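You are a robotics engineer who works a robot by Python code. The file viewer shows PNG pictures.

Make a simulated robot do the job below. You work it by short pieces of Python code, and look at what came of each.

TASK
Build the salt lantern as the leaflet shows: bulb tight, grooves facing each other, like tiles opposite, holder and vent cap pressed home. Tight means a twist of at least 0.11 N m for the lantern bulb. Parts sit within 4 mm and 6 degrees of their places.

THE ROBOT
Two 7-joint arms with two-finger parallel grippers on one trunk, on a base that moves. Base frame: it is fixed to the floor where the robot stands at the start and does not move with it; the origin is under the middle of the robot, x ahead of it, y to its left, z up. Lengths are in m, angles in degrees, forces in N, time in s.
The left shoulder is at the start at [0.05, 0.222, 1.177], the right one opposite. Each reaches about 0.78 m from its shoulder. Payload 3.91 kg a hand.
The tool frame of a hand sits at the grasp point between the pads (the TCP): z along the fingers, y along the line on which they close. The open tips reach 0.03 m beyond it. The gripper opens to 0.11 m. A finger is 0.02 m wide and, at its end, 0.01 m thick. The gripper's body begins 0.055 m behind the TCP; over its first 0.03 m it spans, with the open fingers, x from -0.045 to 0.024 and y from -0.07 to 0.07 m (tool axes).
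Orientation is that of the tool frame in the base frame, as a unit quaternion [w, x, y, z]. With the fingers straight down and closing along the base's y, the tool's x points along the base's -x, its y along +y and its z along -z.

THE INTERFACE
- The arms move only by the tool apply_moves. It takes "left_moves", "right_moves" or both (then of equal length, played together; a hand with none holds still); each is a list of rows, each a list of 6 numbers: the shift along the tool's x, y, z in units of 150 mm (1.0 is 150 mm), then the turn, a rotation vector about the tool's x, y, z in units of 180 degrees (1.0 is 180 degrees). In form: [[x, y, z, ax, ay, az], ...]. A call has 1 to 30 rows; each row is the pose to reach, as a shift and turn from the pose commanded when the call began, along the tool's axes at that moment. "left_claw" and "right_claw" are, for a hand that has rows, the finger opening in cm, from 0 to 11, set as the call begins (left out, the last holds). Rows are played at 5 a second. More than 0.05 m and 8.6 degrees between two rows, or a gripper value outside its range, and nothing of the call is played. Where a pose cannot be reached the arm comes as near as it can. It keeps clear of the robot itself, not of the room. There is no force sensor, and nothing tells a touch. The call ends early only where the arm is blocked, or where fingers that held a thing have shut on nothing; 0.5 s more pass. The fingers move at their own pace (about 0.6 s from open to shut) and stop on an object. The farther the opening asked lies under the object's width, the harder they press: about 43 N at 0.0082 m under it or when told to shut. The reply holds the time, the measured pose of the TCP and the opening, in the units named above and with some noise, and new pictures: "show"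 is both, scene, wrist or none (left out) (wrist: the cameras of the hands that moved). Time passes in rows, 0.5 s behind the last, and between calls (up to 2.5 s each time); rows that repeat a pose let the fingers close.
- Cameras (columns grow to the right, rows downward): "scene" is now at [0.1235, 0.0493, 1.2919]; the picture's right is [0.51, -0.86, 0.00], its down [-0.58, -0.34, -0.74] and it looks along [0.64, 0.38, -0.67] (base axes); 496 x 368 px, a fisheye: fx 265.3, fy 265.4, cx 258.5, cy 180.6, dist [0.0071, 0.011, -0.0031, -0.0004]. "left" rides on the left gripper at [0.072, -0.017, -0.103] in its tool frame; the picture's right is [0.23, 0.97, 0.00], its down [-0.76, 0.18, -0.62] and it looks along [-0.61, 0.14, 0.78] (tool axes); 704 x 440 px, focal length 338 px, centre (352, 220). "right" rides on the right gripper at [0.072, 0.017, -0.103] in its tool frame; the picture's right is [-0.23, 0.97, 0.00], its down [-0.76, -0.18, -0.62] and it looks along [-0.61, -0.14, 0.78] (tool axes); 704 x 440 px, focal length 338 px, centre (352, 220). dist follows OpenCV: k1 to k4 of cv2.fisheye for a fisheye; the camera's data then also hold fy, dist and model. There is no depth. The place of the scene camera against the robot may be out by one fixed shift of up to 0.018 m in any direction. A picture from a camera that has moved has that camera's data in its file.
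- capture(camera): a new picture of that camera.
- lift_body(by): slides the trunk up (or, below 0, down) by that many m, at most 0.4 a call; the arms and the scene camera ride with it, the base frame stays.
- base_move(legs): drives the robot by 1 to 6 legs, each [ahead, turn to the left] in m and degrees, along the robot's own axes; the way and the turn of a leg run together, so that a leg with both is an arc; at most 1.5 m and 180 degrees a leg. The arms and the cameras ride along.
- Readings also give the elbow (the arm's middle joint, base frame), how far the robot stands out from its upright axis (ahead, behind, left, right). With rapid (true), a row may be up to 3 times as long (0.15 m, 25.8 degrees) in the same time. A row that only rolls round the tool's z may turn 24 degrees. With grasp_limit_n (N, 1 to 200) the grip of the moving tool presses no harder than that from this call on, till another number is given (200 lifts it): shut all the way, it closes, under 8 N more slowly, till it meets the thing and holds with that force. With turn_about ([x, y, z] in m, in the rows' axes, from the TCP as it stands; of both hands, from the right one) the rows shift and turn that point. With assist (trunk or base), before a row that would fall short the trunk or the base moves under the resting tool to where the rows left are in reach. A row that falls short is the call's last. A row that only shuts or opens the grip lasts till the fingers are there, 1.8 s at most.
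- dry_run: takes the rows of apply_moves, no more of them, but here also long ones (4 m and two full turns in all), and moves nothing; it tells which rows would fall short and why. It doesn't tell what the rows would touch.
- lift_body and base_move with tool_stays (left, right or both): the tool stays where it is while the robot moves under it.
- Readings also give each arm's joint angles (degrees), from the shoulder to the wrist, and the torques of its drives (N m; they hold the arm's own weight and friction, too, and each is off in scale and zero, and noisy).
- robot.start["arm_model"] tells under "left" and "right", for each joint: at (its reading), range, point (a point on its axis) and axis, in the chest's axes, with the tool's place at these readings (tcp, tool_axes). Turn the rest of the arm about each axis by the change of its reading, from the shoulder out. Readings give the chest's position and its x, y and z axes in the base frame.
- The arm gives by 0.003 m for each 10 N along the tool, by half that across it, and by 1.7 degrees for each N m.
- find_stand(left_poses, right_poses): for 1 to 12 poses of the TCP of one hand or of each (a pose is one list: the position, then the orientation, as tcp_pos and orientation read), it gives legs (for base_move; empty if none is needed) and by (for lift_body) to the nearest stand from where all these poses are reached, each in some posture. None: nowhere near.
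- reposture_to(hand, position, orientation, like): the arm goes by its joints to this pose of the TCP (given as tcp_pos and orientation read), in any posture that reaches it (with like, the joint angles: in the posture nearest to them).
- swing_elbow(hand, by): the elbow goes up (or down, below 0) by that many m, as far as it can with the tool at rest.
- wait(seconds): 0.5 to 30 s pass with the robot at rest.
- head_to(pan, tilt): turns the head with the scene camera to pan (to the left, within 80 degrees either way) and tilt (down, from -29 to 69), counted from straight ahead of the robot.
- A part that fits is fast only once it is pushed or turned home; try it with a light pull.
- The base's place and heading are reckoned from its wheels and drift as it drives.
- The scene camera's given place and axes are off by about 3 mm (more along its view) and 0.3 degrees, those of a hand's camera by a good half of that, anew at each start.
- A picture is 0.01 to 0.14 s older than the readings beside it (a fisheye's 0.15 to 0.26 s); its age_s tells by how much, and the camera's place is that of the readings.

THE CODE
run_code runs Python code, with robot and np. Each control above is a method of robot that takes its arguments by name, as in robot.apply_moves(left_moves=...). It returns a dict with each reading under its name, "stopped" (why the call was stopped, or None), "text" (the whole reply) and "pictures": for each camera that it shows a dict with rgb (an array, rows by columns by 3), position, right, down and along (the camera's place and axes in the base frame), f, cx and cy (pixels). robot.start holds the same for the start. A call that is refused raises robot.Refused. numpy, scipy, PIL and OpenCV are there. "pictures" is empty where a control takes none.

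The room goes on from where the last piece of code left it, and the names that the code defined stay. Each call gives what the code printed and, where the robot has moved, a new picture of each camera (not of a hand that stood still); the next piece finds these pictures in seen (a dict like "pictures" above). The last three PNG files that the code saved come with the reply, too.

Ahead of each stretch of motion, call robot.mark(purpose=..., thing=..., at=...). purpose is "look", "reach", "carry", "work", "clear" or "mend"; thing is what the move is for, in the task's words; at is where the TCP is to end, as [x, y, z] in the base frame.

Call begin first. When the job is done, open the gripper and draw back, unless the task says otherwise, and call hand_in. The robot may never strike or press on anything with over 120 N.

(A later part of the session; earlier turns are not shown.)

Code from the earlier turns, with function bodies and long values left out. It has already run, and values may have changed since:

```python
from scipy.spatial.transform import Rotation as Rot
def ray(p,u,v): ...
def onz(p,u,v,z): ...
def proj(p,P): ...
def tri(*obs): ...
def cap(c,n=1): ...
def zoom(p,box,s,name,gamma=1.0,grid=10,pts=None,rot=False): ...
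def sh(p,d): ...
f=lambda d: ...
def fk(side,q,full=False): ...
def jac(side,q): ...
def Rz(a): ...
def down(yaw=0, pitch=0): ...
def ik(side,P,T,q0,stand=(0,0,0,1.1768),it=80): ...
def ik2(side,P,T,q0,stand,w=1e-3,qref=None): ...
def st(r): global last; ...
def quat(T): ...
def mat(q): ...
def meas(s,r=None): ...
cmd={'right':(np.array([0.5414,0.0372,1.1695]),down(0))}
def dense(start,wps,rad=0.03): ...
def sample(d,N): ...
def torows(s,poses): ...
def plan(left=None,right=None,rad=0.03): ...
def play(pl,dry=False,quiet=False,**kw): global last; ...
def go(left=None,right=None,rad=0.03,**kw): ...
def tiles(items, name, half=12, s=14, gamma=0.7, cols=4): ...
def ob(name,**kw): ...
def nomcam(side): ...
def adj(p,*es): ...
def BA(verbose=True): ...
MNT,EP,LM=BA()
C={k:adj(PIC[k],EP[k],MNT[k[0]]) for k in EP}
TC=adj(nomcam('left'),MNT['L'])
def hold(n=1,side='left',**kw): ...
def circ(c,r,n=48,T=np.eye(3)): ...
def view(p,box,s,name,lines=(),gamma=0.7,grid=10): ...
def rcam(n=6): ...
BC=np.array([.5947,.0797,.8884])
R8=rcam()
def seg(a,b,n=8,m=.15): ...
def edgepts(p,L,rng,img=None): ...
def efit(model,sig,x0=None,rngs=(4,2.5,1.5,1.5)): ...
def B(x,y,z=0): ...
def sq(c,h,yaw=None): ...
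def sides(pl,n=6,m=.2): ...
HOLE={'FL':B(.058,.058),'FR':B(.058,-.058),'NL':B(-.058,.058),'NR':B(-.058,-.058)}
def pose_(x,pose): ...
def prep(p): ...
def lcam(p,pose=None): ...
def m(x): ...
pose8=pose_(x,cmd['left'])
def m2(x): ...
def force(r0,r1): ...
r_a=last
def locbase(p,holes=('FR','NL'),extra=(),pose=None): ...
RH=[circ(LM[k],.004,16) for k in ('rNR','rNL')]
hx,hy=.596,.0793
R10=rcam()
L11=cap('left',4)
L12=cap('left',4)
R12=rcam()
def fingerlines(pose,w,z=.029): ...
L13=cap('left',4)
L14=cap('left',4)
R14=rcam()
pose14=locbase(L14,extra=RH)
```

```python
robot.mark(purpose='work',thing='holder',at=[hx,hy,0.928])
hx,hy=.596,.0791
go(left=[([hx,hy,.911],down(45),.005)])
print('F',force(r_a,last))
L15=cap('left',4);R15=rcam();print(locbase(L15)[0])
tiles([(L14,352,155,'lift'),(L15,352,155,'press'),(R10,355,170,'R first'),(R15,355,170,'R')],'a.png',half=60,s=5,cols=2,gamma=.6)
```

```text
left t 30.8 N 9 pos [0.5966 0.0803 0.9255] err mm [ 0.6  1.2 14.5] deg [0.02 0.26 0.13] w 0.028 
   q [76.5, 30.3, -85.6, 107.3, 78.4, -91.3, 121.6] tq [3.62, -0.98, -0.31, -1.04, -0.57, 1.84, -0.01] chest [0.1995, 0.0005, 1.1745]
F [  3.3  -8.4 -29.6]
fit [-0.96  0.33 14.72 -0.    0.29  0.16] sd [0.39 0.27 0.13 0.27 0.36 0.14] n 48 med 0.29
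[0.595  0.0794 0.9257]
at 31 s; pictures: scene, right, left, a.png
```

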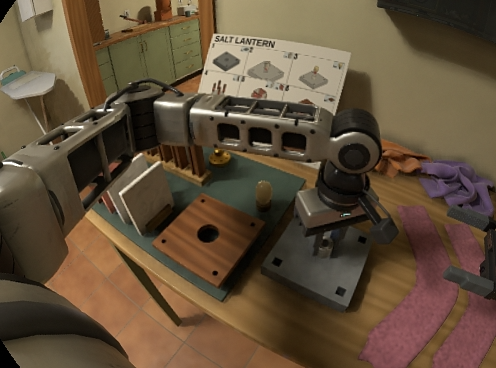

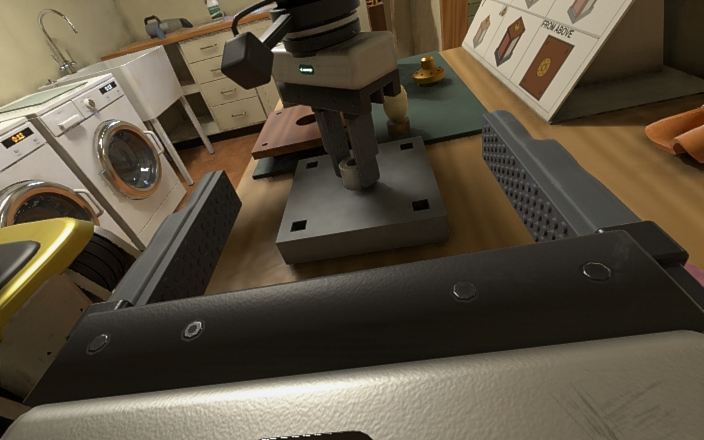

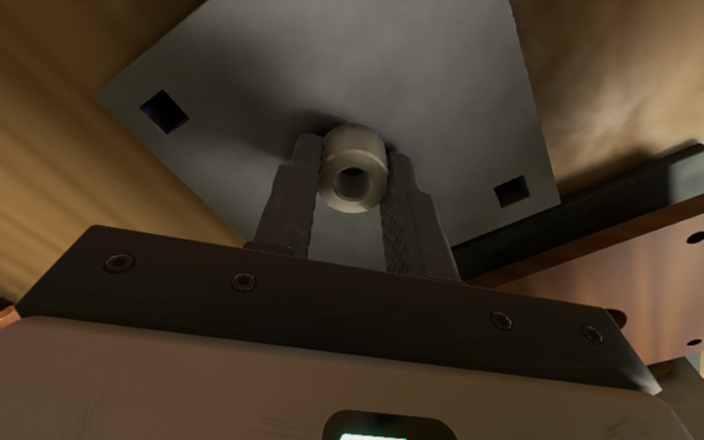

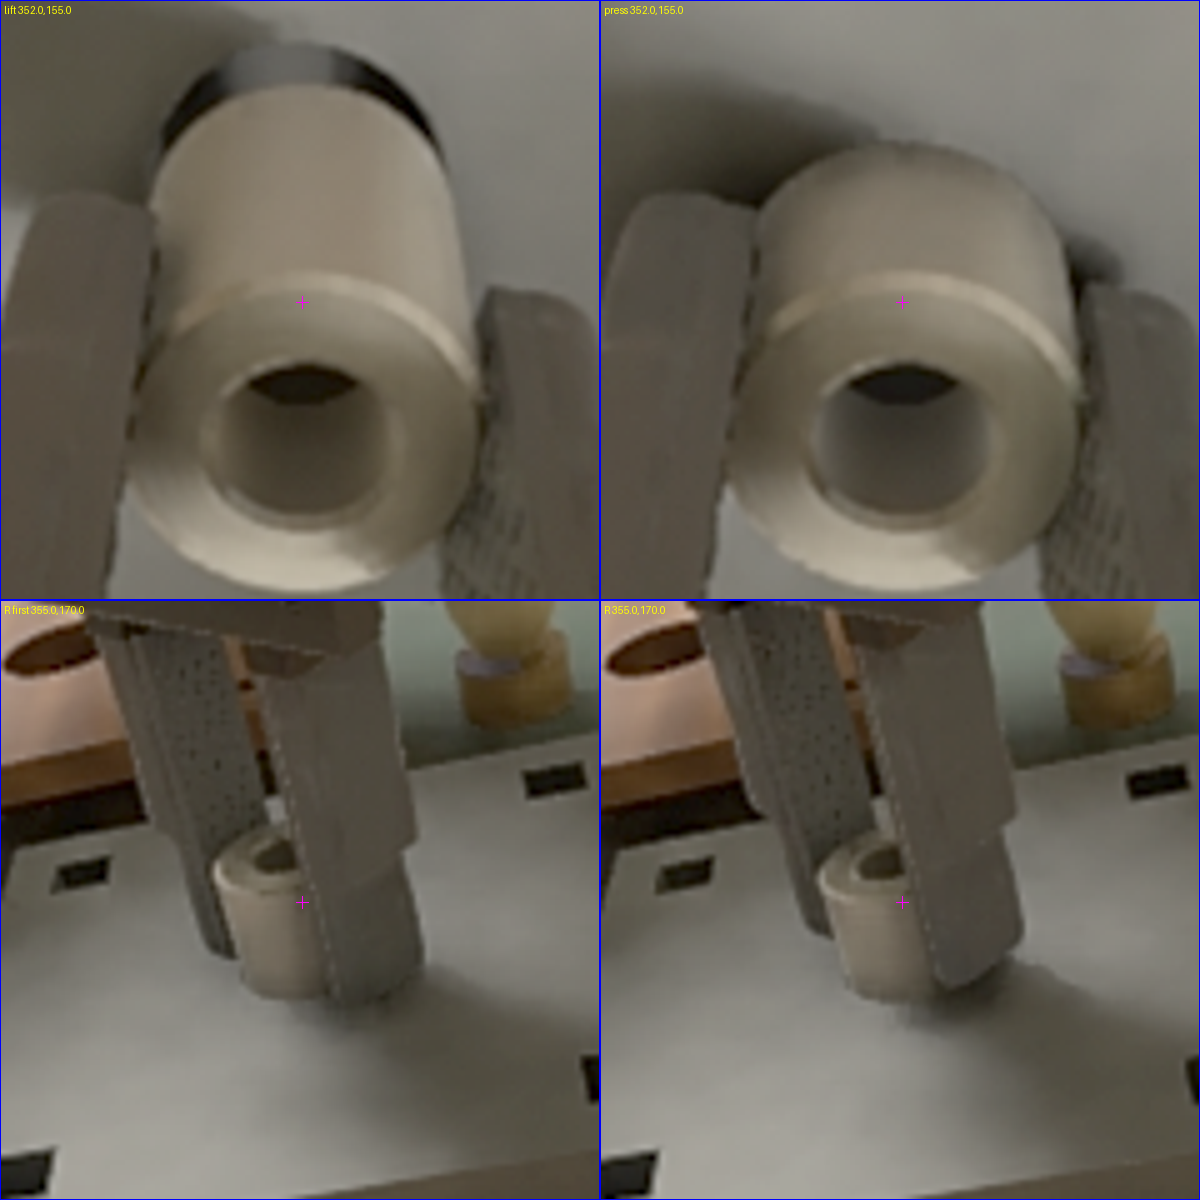

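```python
go(left=[([hx,hy,.929],down(45),.007)])
print('F',force(r_a,last))
L16=cap('left',4);R16=rcam();print(locbase(L16)[0])
tiles([(L15,352,155,'press'),(L16,352,155,'pull'),(R15,355,170,'R press'),(R16,355,170,'R pull')],'a.png',half=60,s=5,cols=2,gamma=.6)
```

```text
left t 31.8 N 4 pos [0.5967 0.0803 0.9257] err mm [ 0.7  1.2 -3.3] deg [0.27 0.24 0.18] w 0.028 
   q [76.6, 30.4, -85.3, 107.8, 78.6, -91.7, 122.0] tq [16.22, -1.05, 9.31, 2.33, 0.32, 0.28, 0.08] chest [0.2026, -0.0002, 1.1743]
F [-3.3 -2.3 10.8]
fit [-0.98  0.41 -3.02  0.    0.33  0.1 ] sd [0.4  0.27 0.13 0.27 0.37 0.14] n 48 med 0.21
[0.595  0.0795 0.926 ]
at 32 s; pictures: scene, right, a.png
```

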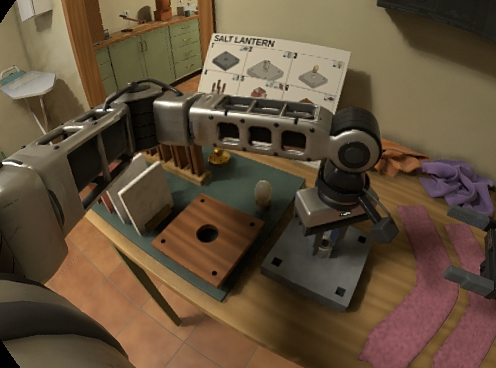

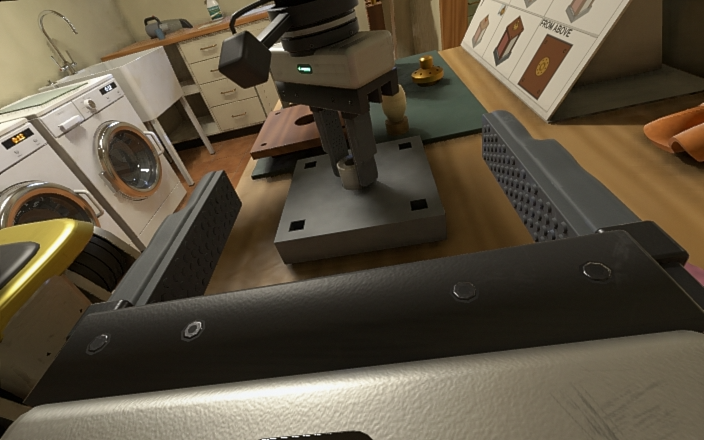

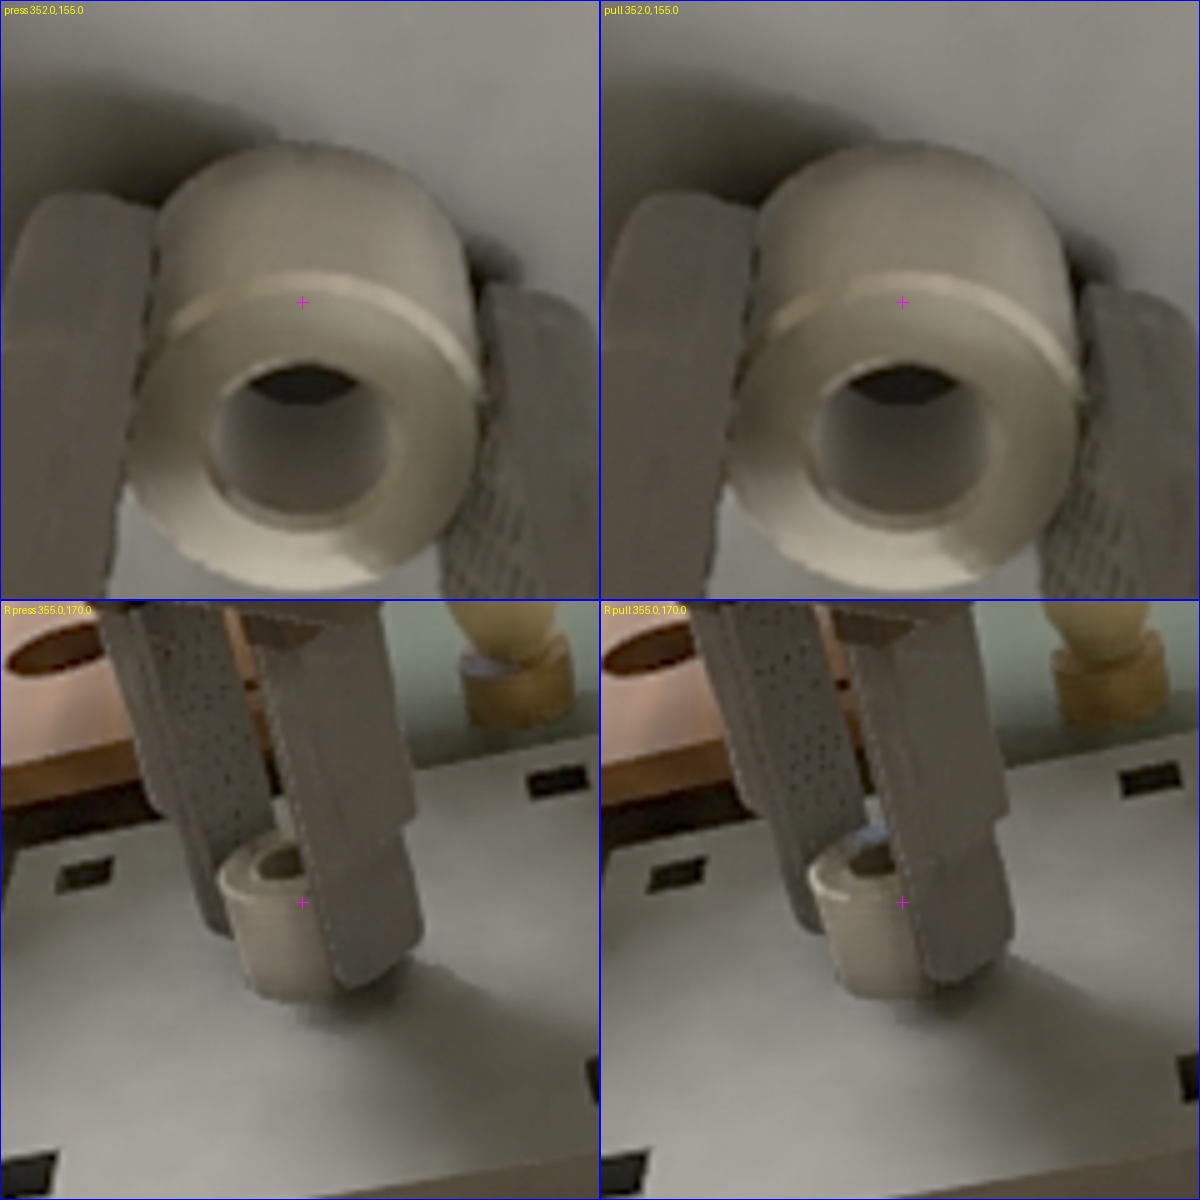

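```python
cmd['left']=(cmd['left'][0]+[-.0005,.0008,.0015],cmd['left'][1])
def ellsil(p,c,a,b,n=48,T=np.eye(3)):
    A=T@np.diag([a,a,b]);o=np.linalg.solve(A,np.array(p['position'])-c);d=np.linalg.norm(o);w=o/d
    u=np.cross([0,0,1],w);u/=np.linalg.norm(u);v=np.cross(w,u);t=np.linspace(0,2*np.pi,n+1)[:,None]
    return c+(w/d+np.sqrt(1-1/d**2)*(u*np.cos(t)+v*np.sin(t)))@A.T
b0=tri((C['R1'],548,111.7),(C['R3'],393,101.5),(C['S1'],263,194))[0];print(b0)
def m(x):
    c=b0+x[:3]*1e-3;a=.0175+x[3]*1e-3;b=.029+x[4]*1e-3
    return [(C[k],ellsil(C[k],c,a,b)[:28]) for k in ('R1','R3','S1')]
x=efit(m,[5,5,5,3,5]);BULB=b0+x[:3]*1e-3;ba,bb=.0175+x[3]*1e-3,.029+x[4]*1e-3;print(BULB,ba,bb)
robot.mark(purpose='clear',thing='holder',at=[hx,hy,0.99])
hold(1,left_claw=6)
robot.mark(purpose='reach',thing='bulb',at=(BULB+[0,0,.013]).tolist())
go(left=[([.597,.085,.99],down(50),.04),([BULB[0],BULB[1],1.0],down(85)),([BULB[0],BULB[1],.98],down(85),.03)])
L17=cap('left',4);R17=rcam()
c=lcam(L17);view(c,(280,60,430,200),7,'a.png',[ellsil(c,BULB,ba,bb)])
view(C['R3'],(360,70,430,145),12,'b.png',[ellsil(C['R3'],BULB,ba,bb)])
```

```text
[0.6522 0.2303 0.9072]
fit [ 0.19 -0.71  4.28 -0.34 -5.85] sd [0.18 0.21 0.94 0.14 1.07] n 83 med 0.2
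[0.6524 0.2296 0.9115] 0.017163479708678174 0.023146818827121628
left t 32.5 N 1 pos [0.5973 0.0797 0.9302] err mm [ 1.8 -0.2 -0.3] deg [-0.04  0.11  0.03] w 0.0596 
   q [76.9, 30.4, -85.0, 108.0, 78.8, -91.8, 122.0] tq [13.01, 0.43, 5.9, 0.88, 0.03, 0.04, -0.02] chest [0.2021, -0.0004, 1.1748]
left t 34.4 N 8 pos [0.6514 0.2314 0.9783] err mm [-1.   1.8 -1.7] deg [0.01 0.16 0.06] w 0.0596 
   q [80.1, 50.3, -77.9, 101.6, 84.8, -95.7, 135.5] tq [12.62, 1.44, 6.43, 0.84, -0.02, 0.08, -0.03] chest [0.2012, -0.0008, 1.1742]
at 34 s; pictures: scene, right, left, a.png, b.png
```

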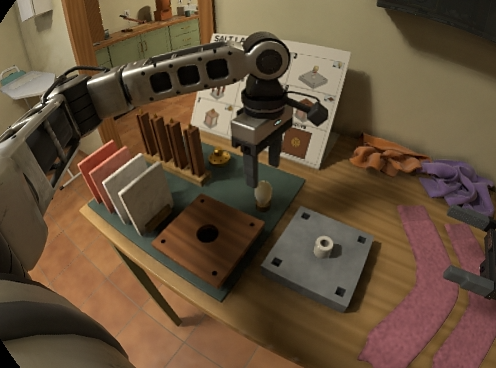

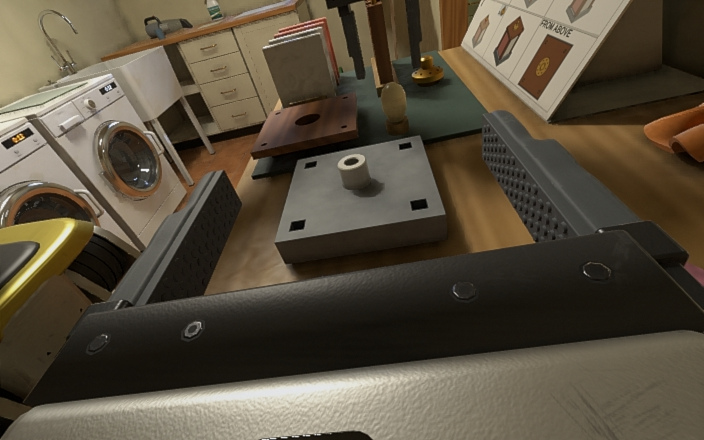

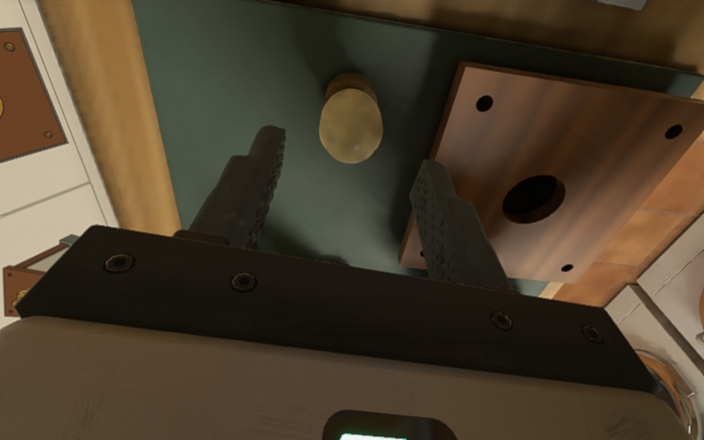

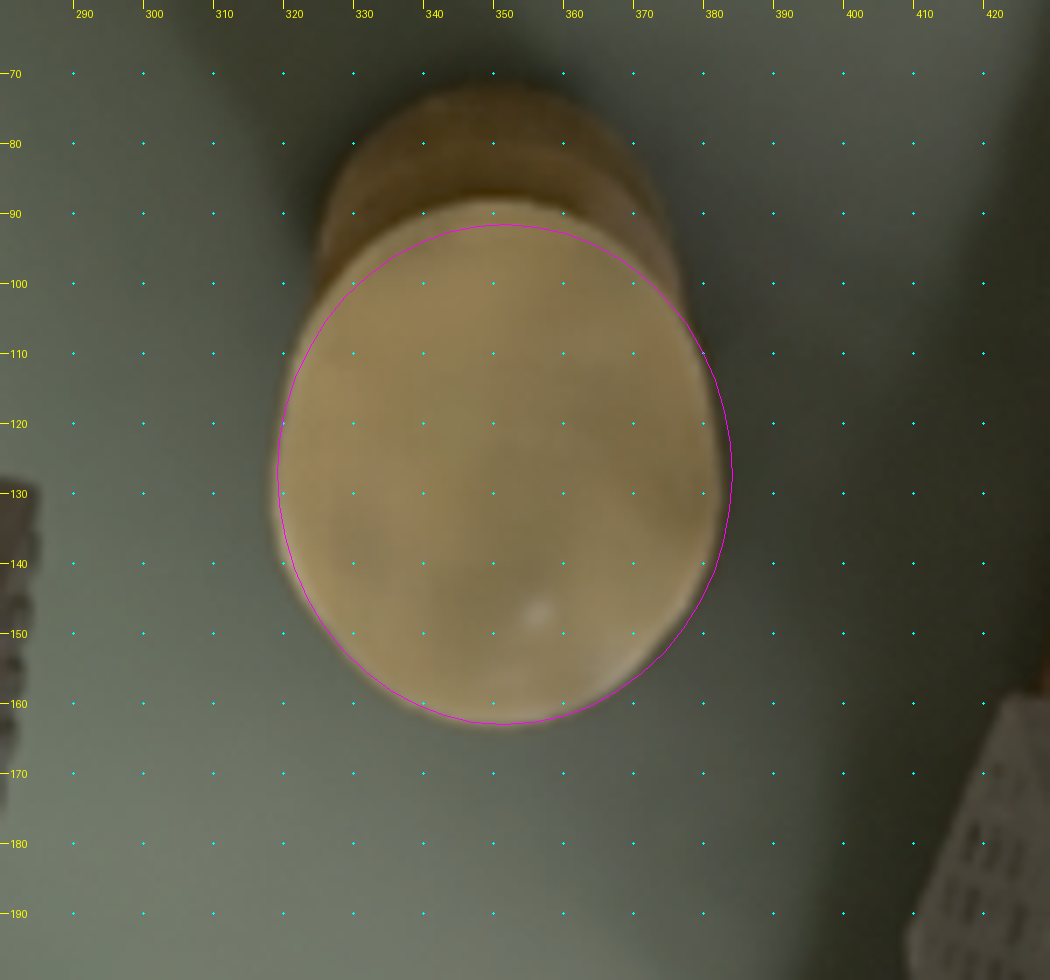

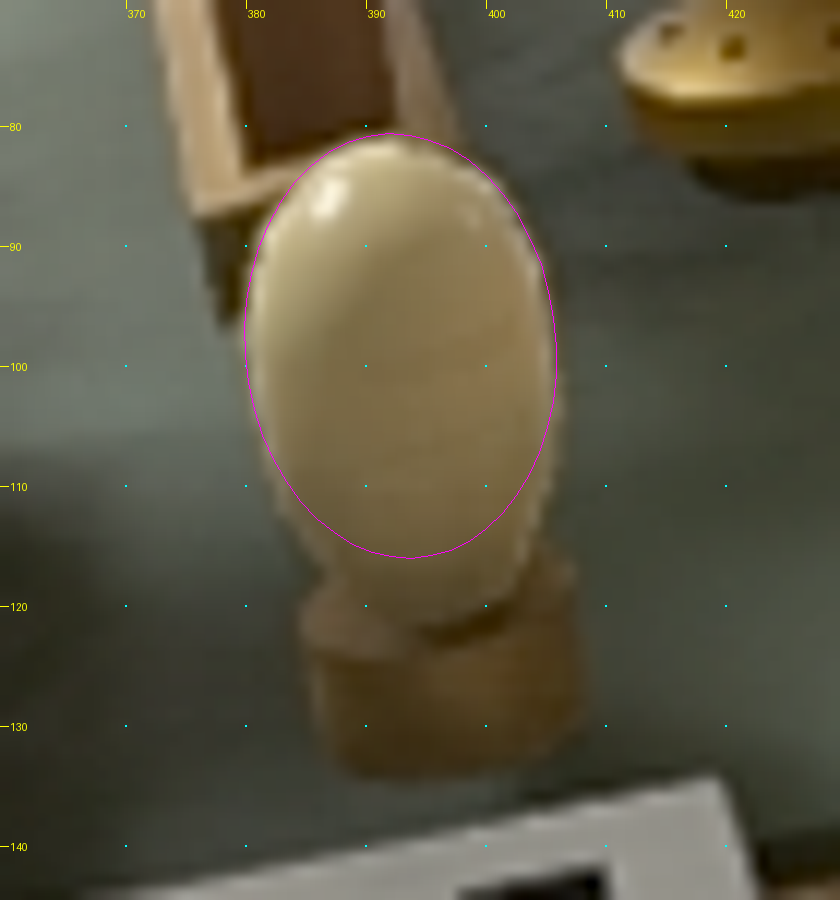

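```python
TC['position']=TC['position']-0.0022*TC['along']
def loc(p,lines,pose=None,x0=None,rngs=(6,4,2,1.5)):
    pose=pose or cmd['left']
    def m(x):
        c=lcam(p,pose_(x,pose));return [(c,l) for l in lines]
    if x0 is None: x0=np.concatenate([(meas('left')[0]-pose[0])*1000+[-.5,0,-1],[0,0,0]])
    x=efit(m,[5,5,8,.3,.3,.3],x0=x0,rngs=rngs);return pose_(x,pose)
def holes(*hs): return sum([sides(sq(HOLE[h],.007)) for h in hs],[])
p17=loc(L17,[circ(LM[k],.004,16) for k in ('rNR','rNL','rFR')]);print(p17[0])
c17=lcam(L17,p17)
def m(x):
    c=BULB+x[:3]*1e-3;a=ba+x[3]*1e-3;b=bb+x[4]*1e-3
    return [(cc,ellsil(cc,c,a,b)[:25]) for cc in (C['R1'],C['R3'],c17)]
x=efit(m,[3,3,3,3,3]);BULB2=BULB+x[:3]*1e-3;print(BULB2)
off=p17[0]-cmd['left'][0];print(off)
g=BULB2-off*[1,1,0];g[2]=.924
go(left=[(g,down(85),.02)])
L18=cap('left',4);p18=loc(L18,[circ(LM[k],.004,16) for k in ('rFR',)]);print(p18[0]-BULB2)
c=lcam(L18,p18);view(c,(280,110,560,250),5,'a.png',[ellsil(c,BULB2,ba,bb),circ(LM['rFR'],.004,16),ellsil(c,np.array([*p18[0][:2],BULB2[2]]),ba,bb)])
```

```text
fit [-0.64  1.6  -2.93  0.13  0.52  0.18] sd [0.25 0.39 1.35 0.12 0.3  0.08] n 51 med 0.39
[0.6517 0.2312 0.9771]
fit [-0.24 -0.37  2.18 -0.44 -2.06] sd [0.07 0.16 1.15 0.18 1.32] n 74 med 0.21
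[0.6521 0.2292 0.9137]
[-0.0006  0.0016 -0.0029]
left t 35.6 N 4 pos [0.6532 0.2281 0.9232] err mm [ 0.4  0.5 -0.8] deg [-0.07  0.25 -0.19] w 0.0596 
   q [75.6, 49.5, -82.3, 100.1, 80.4, -88.6, 135.1] tq [12.66, 0.93, 6.23, 0.75, -0.1, 0.13, 0.09] chest [0.2011, -0.0008, 1.1737]
fit [ -6.7    4.87 -12.99   0.01   0.    -0.02] sd [1.01 0.79 1.67 0.3  0.3  0.3 ] n 17 med 0.1
[-0.0061  0.0033 -0.0027]
at 36 s; pictures: scene, right, left, a.png
```

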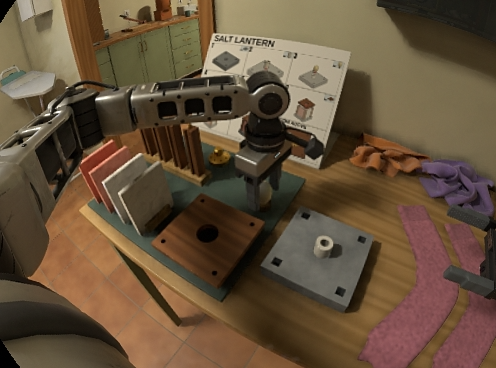

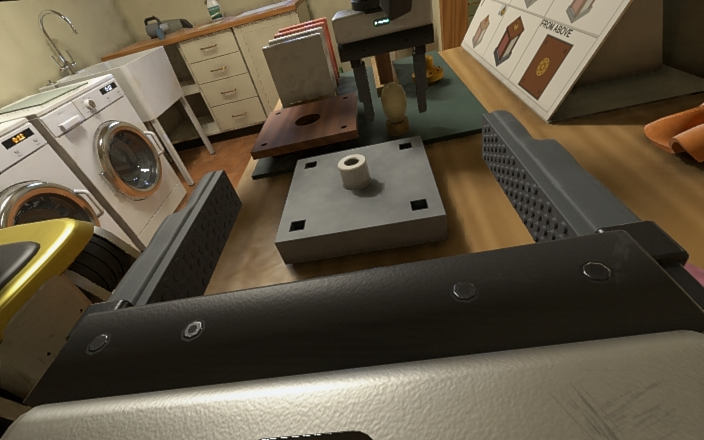

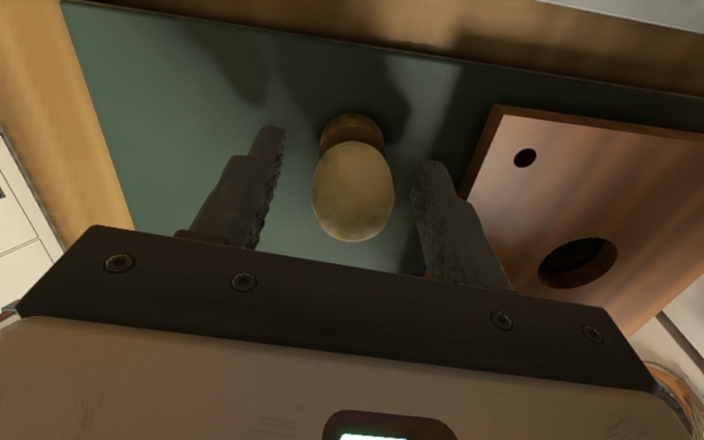

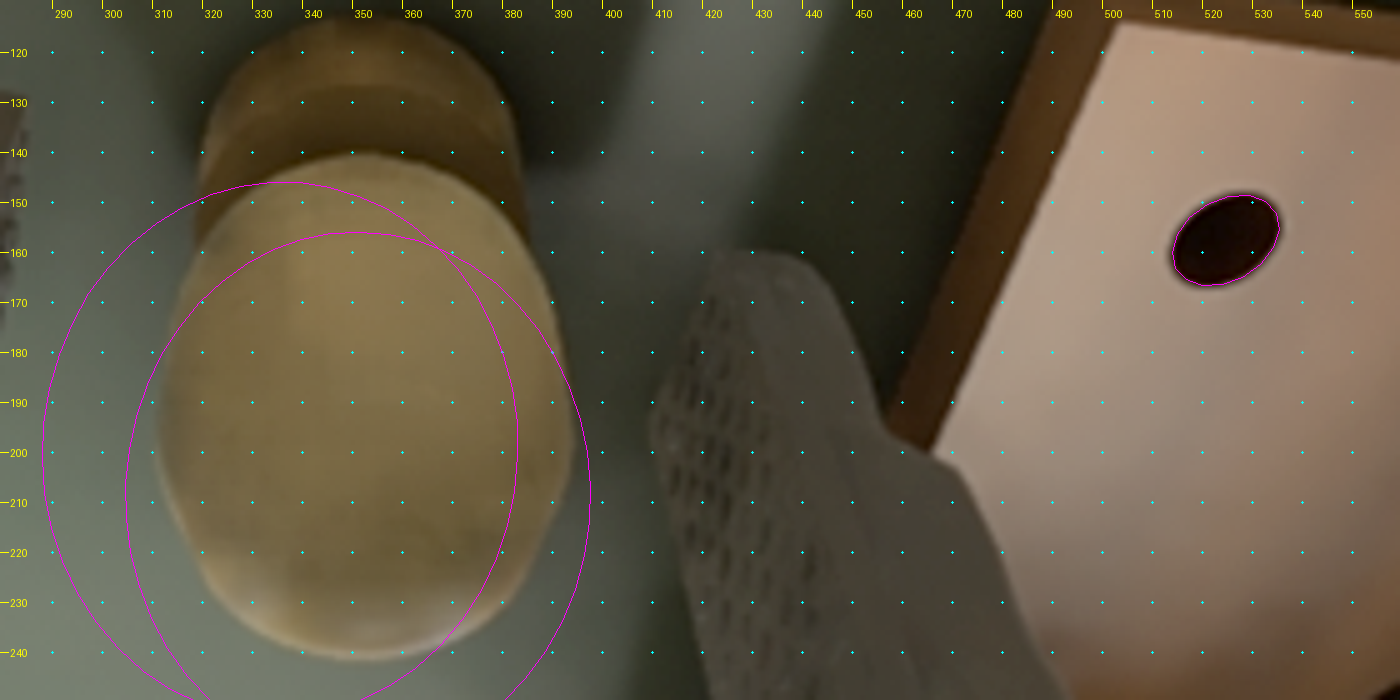

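```python
def loc(p,lines,rngs=(6,4,2,1.5),sig=(1.5,1.5,1,.25,.25,.25)):
    P,T=meas('left');pose=(P+[-.0003,0,-.0013],T)
    def m(x):
        c=lcam(p,pose_(x,pose));return [(c,l) for l in lines]
    x=efit(m,sig,rngs=rngs);ps=pose_(x,pose)
    print('loc',ps[0],'off cmd',((ps[0]-cmd['left'][0])*1000).round(1),np.degrees(Rot.from_matrix(ps[1]@cmd['left'][1].T).as_rotvec()).round(2));return ps
p18=loc(L18,[circ(LM[k],.0044,16) for k in ('rFR',)]);print(p18[0]-BULB2)
c=lcam(L18,p18);view(c,(280,110,560,250),5,'a.png',[ellsil(c,BULB2,.0167,.0211),circ(LM['rFR'],.0044,16)])
```

```text
fit [ 0.31 -0.68 -0.25  0.01 -0.01  0.03] sd [0.56 0.48 0.84 0.25 0.24 0.25] n 17 med 0.1
loc [0.6532 0.2274 0.9217] off cmd [ 0.4 -0.2 -2.3] [-0.06  0.24 -0.17]
[ 0.0011 -0.0018  0.008 ]
at 36 s; pictures: a.png
```

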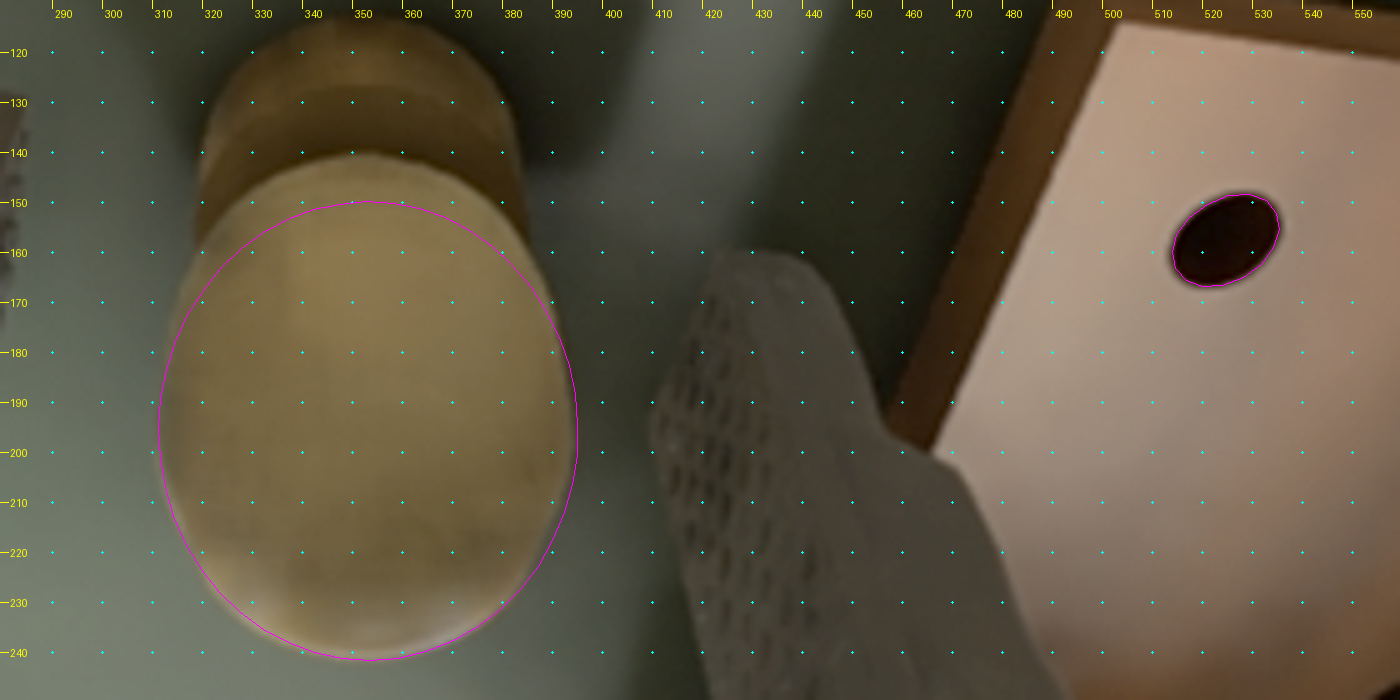

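```python
g=g+[-.0008,.0018,.001]
play({'left':[(g,down(85))]*3},left_claw=0,grasp_limit_n=20)
L19=cap('left',4);p19=loc(L19,[circ(LM[k],.0044,16) for k in ('rFR',)])
robot.mark(purpose='carry',thing='bulb',at=[.5955,.080,.955])
go(left=[(g+[0,0,.012],down(85),.006),(g+[0,0,.04],down(85),.015)])
L20=cap('left',4);R20=rcam()
tiles([(L19,352,180,'grip'),(L20,352,180,'lift'),(R20,392,90,'R')],'a.png',half=70,s=4,cols=3,gamma=.6)
```

```text
left t 36.7 N 3 pos [0.6531 0.228  0.9231] err mm [ 1.1 -1.4 -1.9] deg [-0.07  0.25 -0.19] w 0.0436 
   q [75.7, 49.8, -82.1, 100.4, 80.6, -88.8, 135.0] tq [12.77, 1.6, 6.38, 1.1, -0.05, -0.01, 0.03] chest [0.2011, -0.0009, 1.1737]
fit [-0.77  0.66  0.76  0.01  0.09 -0.03] sd [0.65 0.53 1.02 0.25 0.26 0.25] n 17 med 0.11
loc [0.652  0.2287 0.9226] off cmd [ 0.  -0.8 -2.4] [-0.06  0.34 -0.22]
left t 38.7 N 5 pos [0.652  0.2285 0.9647] err mm [ 0.  -0.9 -0.3] deg [-0.07  0.25 -0.19] w 0.0317 
   q [79.3, 50.1, -79.4, 101.6, 83.9, -93.8, 135.6] tq [13.64, 1.03, 6.6, 0.37, 0.0, -0.04, 0.01] chest [0.2011, -0.0009, 1.1737]
at 39 s; pictures: scene, left, a.png
```

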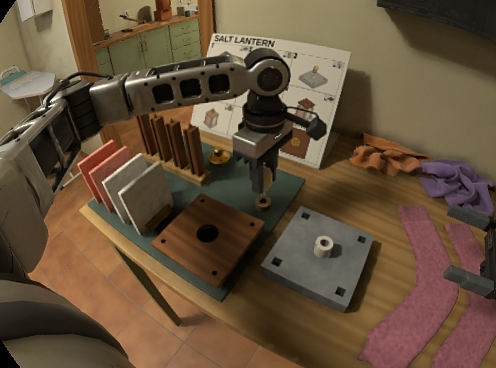

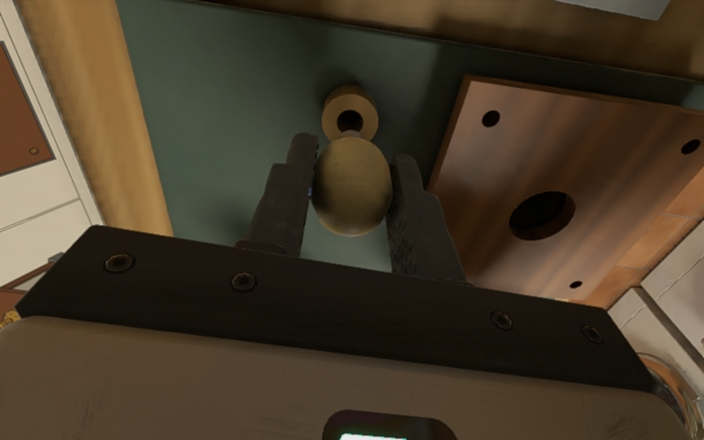

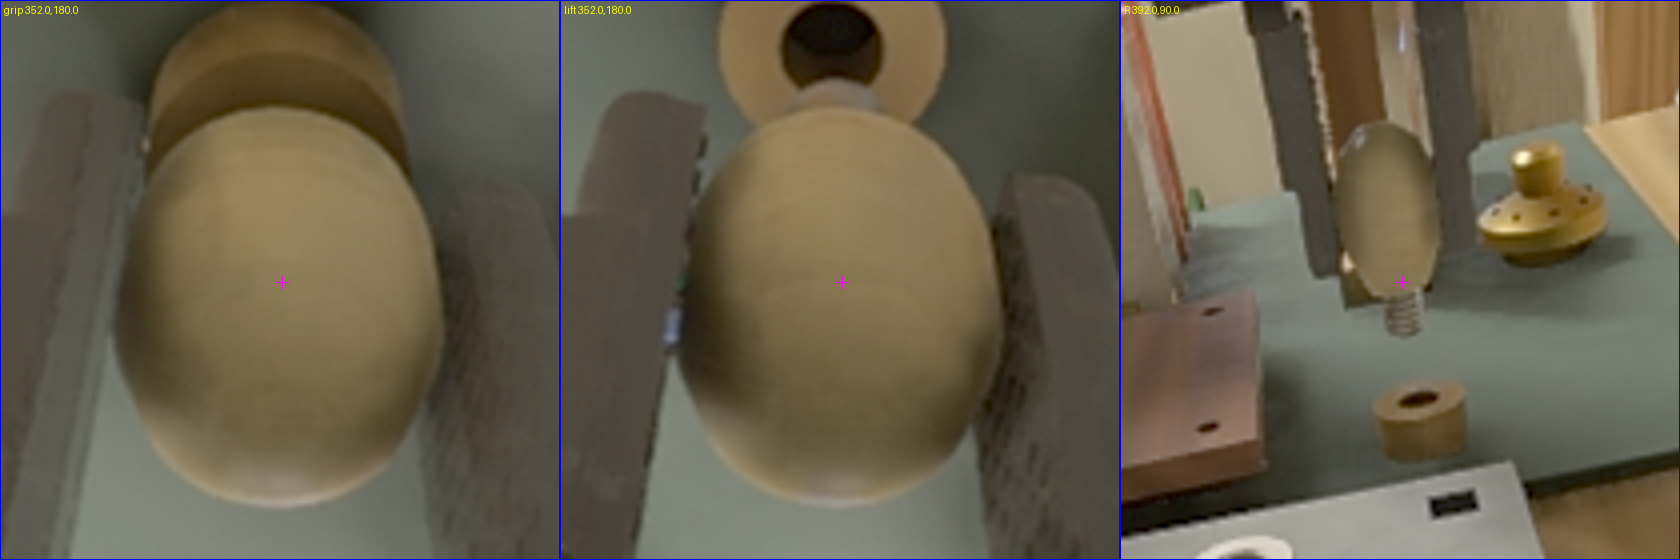

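```python
def rloc(p,hs=('FR','NR','FL','NL'),extra=()):
    # re-seat the right camera on the base plate
    def mk(x):
        q=dict(C['R3']);q.update({k:p[k] for k in ('rgb','_g','_gid')});q['position']=C['R3']['position']+x[:3]*1e-3
        R=Rot.from_rotvec(np.radians(x[3:6])).as_matrix()
        for k in ('right','down','along'): q[k]=R@C['R3'][k]
        return q
    prep(p);e=sq(BC,.0778);ls=holes(*hs)+[seg(e[2],e[3],14,.05)]+list(extra)
    return mk(efit(lambda x:[(mk(x),l) for l in ls],[1,1,1,.1,.1,.1]))
go(left=[([.645,.21,.992],down(85),.03),([.5955,.080,.995],down(85),.04),([.5955,.080,.982],down(85),.012)],rad=.02)
L21=cap('left',6);R21=rloc(rcam())
p21=loc(L21,holes('FL','NL'))
c=lcam(L21,p21);P,T_=p21
HT=BC+[0,0,.024]
ls=[circ(HT,.0075),circ(HT,.015),circ(P+T_@[0,0,.057],.007),circ(P+T_@[0,0,.042],.007)]
view(c,(290,80,420,250),7,'a.png',ls+[ellsil(c,P+T_@[0,0,.0095],.0167,.0211)])
view(R21,(310,80,390,200),10,'b.png',ls+[ellsil(R21,P+T_@[0,0,.0095],.0167,.0211)])
```

```text
left t 40.6 N 7 pos [0.5962 0.0815 0.9805] err mm [ 0.7  1.5 -1.5] deg [-0.07  0.25 -0.19] w 0.0317 
   q [81.2, 30.4, -80.3, 109.0, 84.7, -97.5, 162.6] tq [13.27, 0.19, 6.27, 0.37, 0.0, 0.03, -0.02] chest [0.2011, -0.0008, 1.1742]
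fit [-0.09  0.01  0.61  0.01  0.03  0.03] sd [0.43 0.33 0.47 0.06 0.07 0.06] n 110 med 0.1
fit [-0.33  2.11 -2.22  0.04  0.08 -0.44] sd [0.6  0.57 0.69 0.25 0.24 0.21] n 34 med 0.28
loc [0.5956 0.0836 0.977 ] off cmd [ 0.1  3.6 -5. ] [-0.03  0.33 -0.63]
at 41 s; pictures: scene, left, a.png, b.png
```

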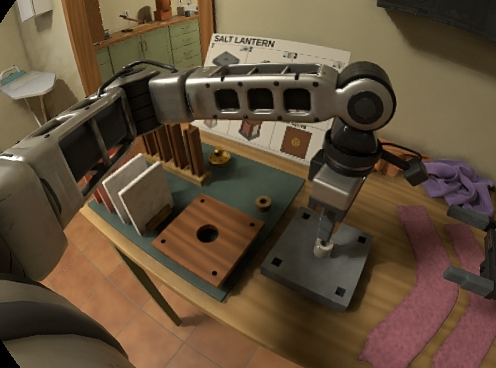

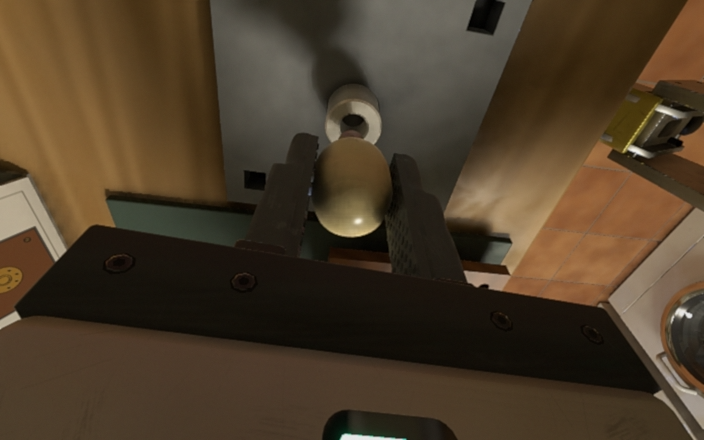

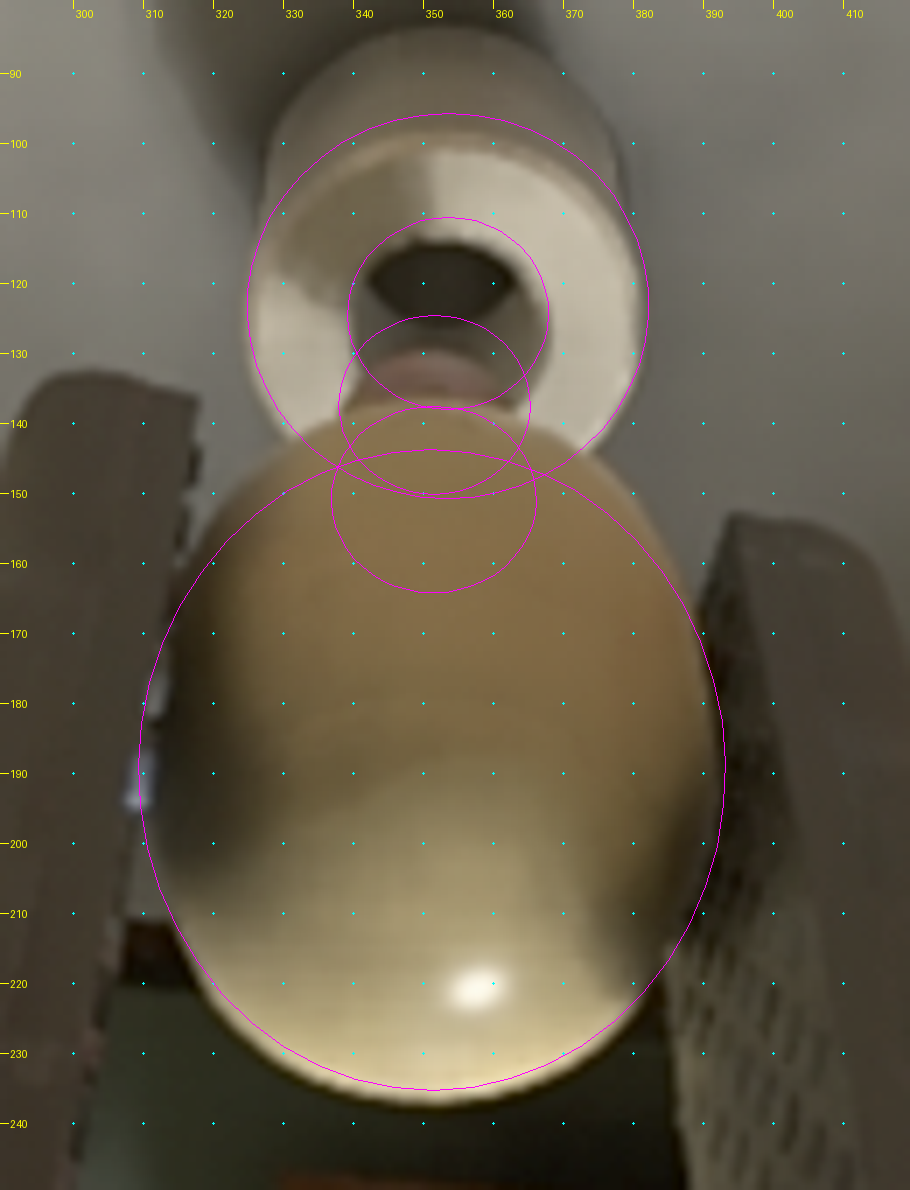

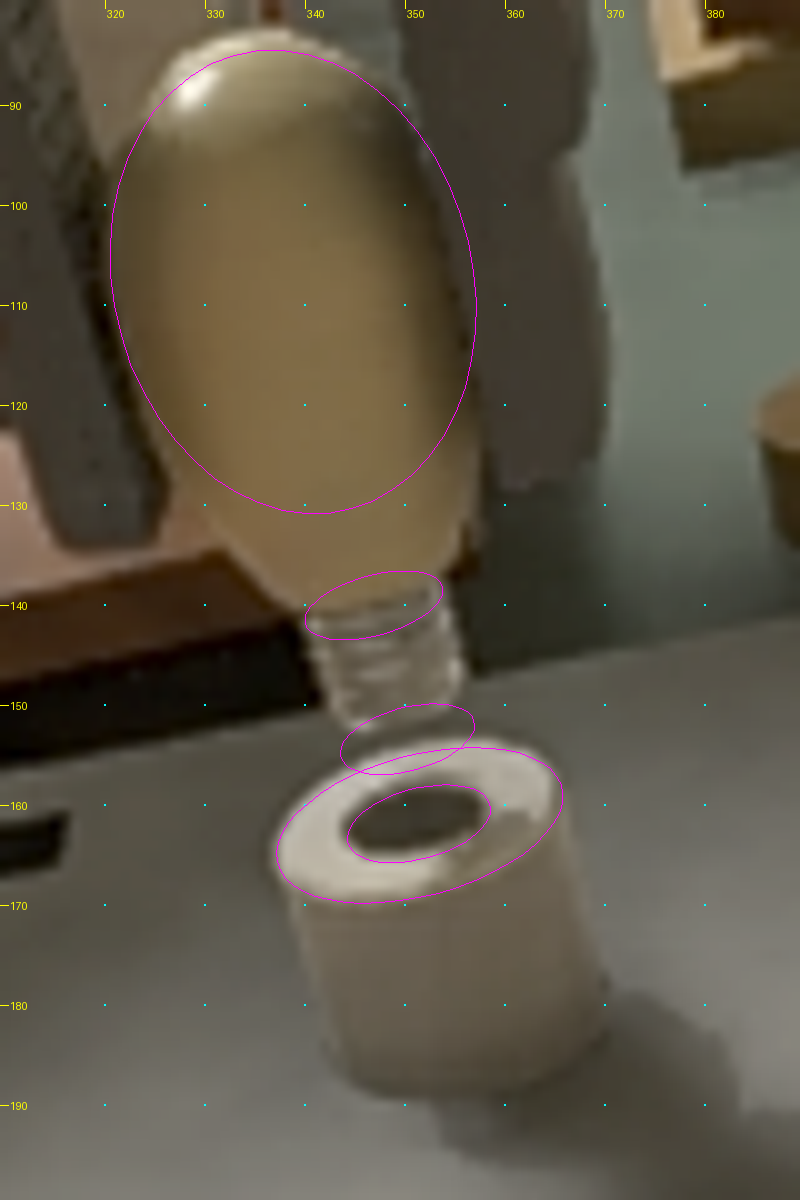

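```python
E_=sq(BC,.078)
def edge(i,a=0.05,b=.95,n=12): return E_[i]+np.linspace(a,b,n)[:,None]*(E_[i+1]-E_[i])  # 0 left,1 near,2 right,3 far
p21=loc(L21,holes('FL','NR')+[edge(1,.1,.85),edge(3,.3,.9),circ(BC,.0153)[28:45]])
c=lcam(L21,p21);P,T_=p21
def m(x):
    h=HT+[0,0,x[0]*1e-3];tip=P+T_@[x[1]*1e-3,x[2]*1e-3,.054+x[3]*1e-3];ce=P+T_@[x[4]*1e-3,x[5]*1e-3,.0095+x[6]*1e-3];r=.0068
    return [(R21,circ(h,.0075)),(c,circ(h,.0075)[20:]),(c,circ(tip,r)[29:43]),(R21,circ(tip,r)[26:47]),(R21,seg(tip+[-r,0,0],tip+[-r,0,.012])),(R21,seg(tip+[r,0,0],tip+[r,0,.012])),(c,ellsil(c,ce,.0167,.0211)[3:22]),(R21,ellsil(R21,ce,.0167,.0211)[5:20])]
x=efit(m,[2]*7)
print('tip',P+T_@[x[1]*1e-3,x[2]*1e-3,.054+x[3]*1e-3]-HT,'centre',P+T_@[x[4]*1e-3,x[5]*1e-3,.0095+x[6]*1e-3]-HT)
view(c,(290,80,420,250),7,'a.png',[l for cc,l in m(x) if cc is c])
view(R21,(310,80,390,200),10,'b.png',[l for cc,l in m(x) if cc is R21])
```

```text
fit [-0.08 -0.35  1.01 -0.09  0.23  0.39] sd [0.36 0.29 0.14 0.17 0.18 0.07] n 82 med 0.22
loc [0.5958 0.0811 0.9802] off cmd [ 0.3  1.1 -1.8] [-0.16  0.47  0.2 ]
fit [ 0.96 -3.11  0.27  4.37 -2.34  0.4   1.39] sd [0.11 0.16 0.14 0.29 0.24 0.11 0.22] n 151 med 0.3
tip [0.0006 0.0044 0.0094] centre [0.0008 0.0038 0.0569]
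at 41 s; pictures: a.png, b.png
```

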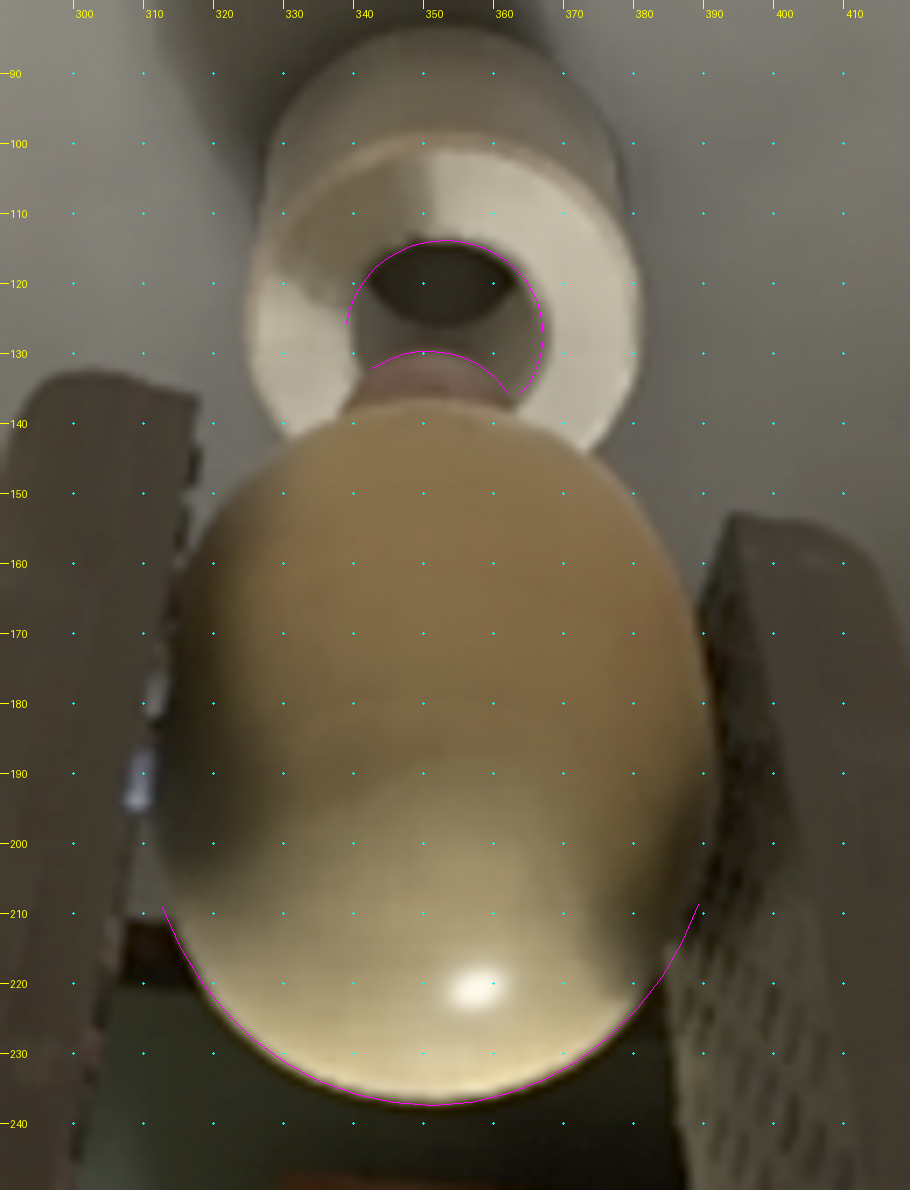

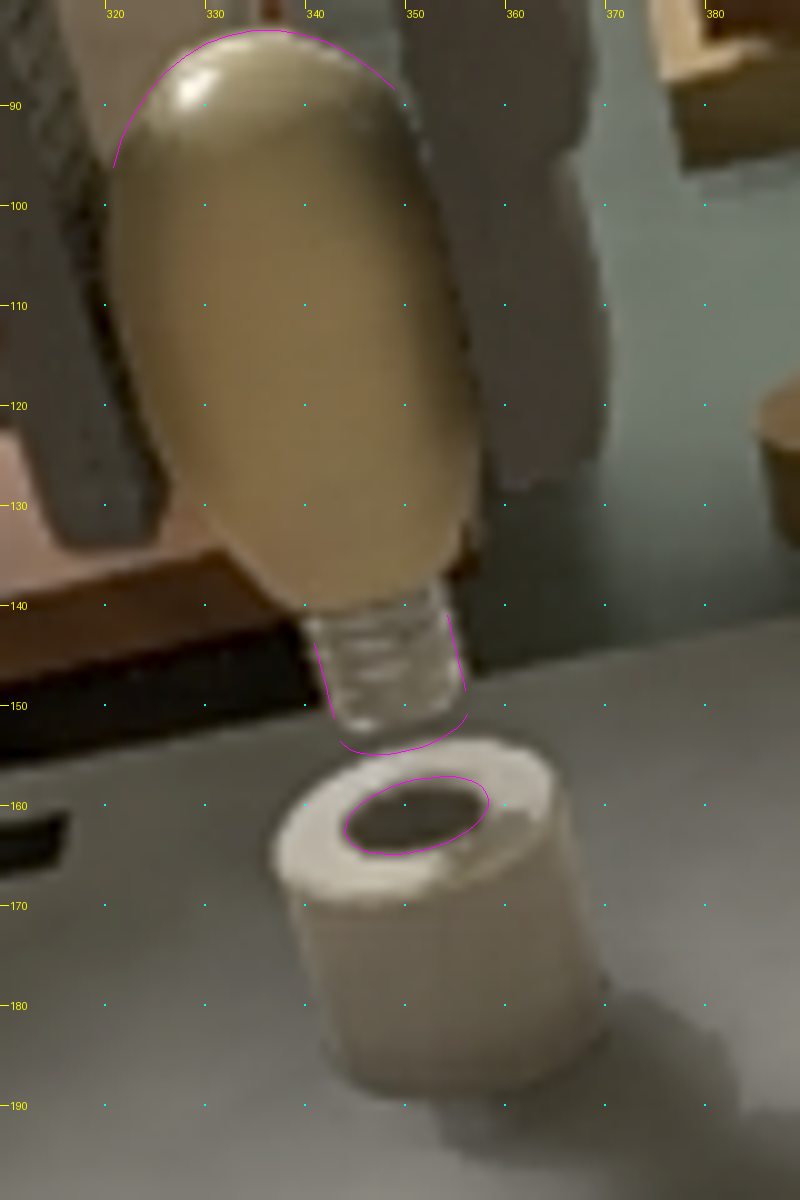

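```python
r_b=last
bx,by=.5948,.0766
go(left=[([bx,by,.976],down(85),.005),([bx,by,.964],down(85),.004)],rad=.002)
print('F',force(r_b,last))
L22=cap('left',6);R22=rloc(rcam())
p22=loc(L22,holes('FL','NR')+[edge(1,.1,.85),edge(3,.3,.9)])
tiles([(L22,352,165,'L'),(R22,350,140,'R')],'a.png',half=75,s=5,cols=2,gamma=.6)
```

```text
left t 42.2 N 6 pos [0.596  0.0772 0.9651] err mm [1.2 0.6 1.1] deg [ 0.25  0.23 -0.19] w 0.0317 
   q [79.5, 29.6, -81.6, 108.4, 82.5, -96.2, 162.7] tq [12.41, -0.57, 6.04, 0.3, -0.13, 0.7, -0.02] chest [0.2007, -0.0006, 1.1742]
F [ 1.2 -2.9 -2.9]
fit [-0.08  0.03  0.43  0.01  0.04  0.02] sd [0.44 0.33 0.46 0.06 0.07 0.06] n 110 med 0.1
fit [-0.88  0.1  -0.73  0.    0.15  0.27] sd [0.32 0.24 0.13 0.15 0.18 0.07] n 71 med 0.21
loc [0.5948 0.0773 0.9631] off cmd [ 0.   0.7 -0.9] [0.26 0.38 0.08]
at 42 s; pictures: scene, right, left, a.png
```

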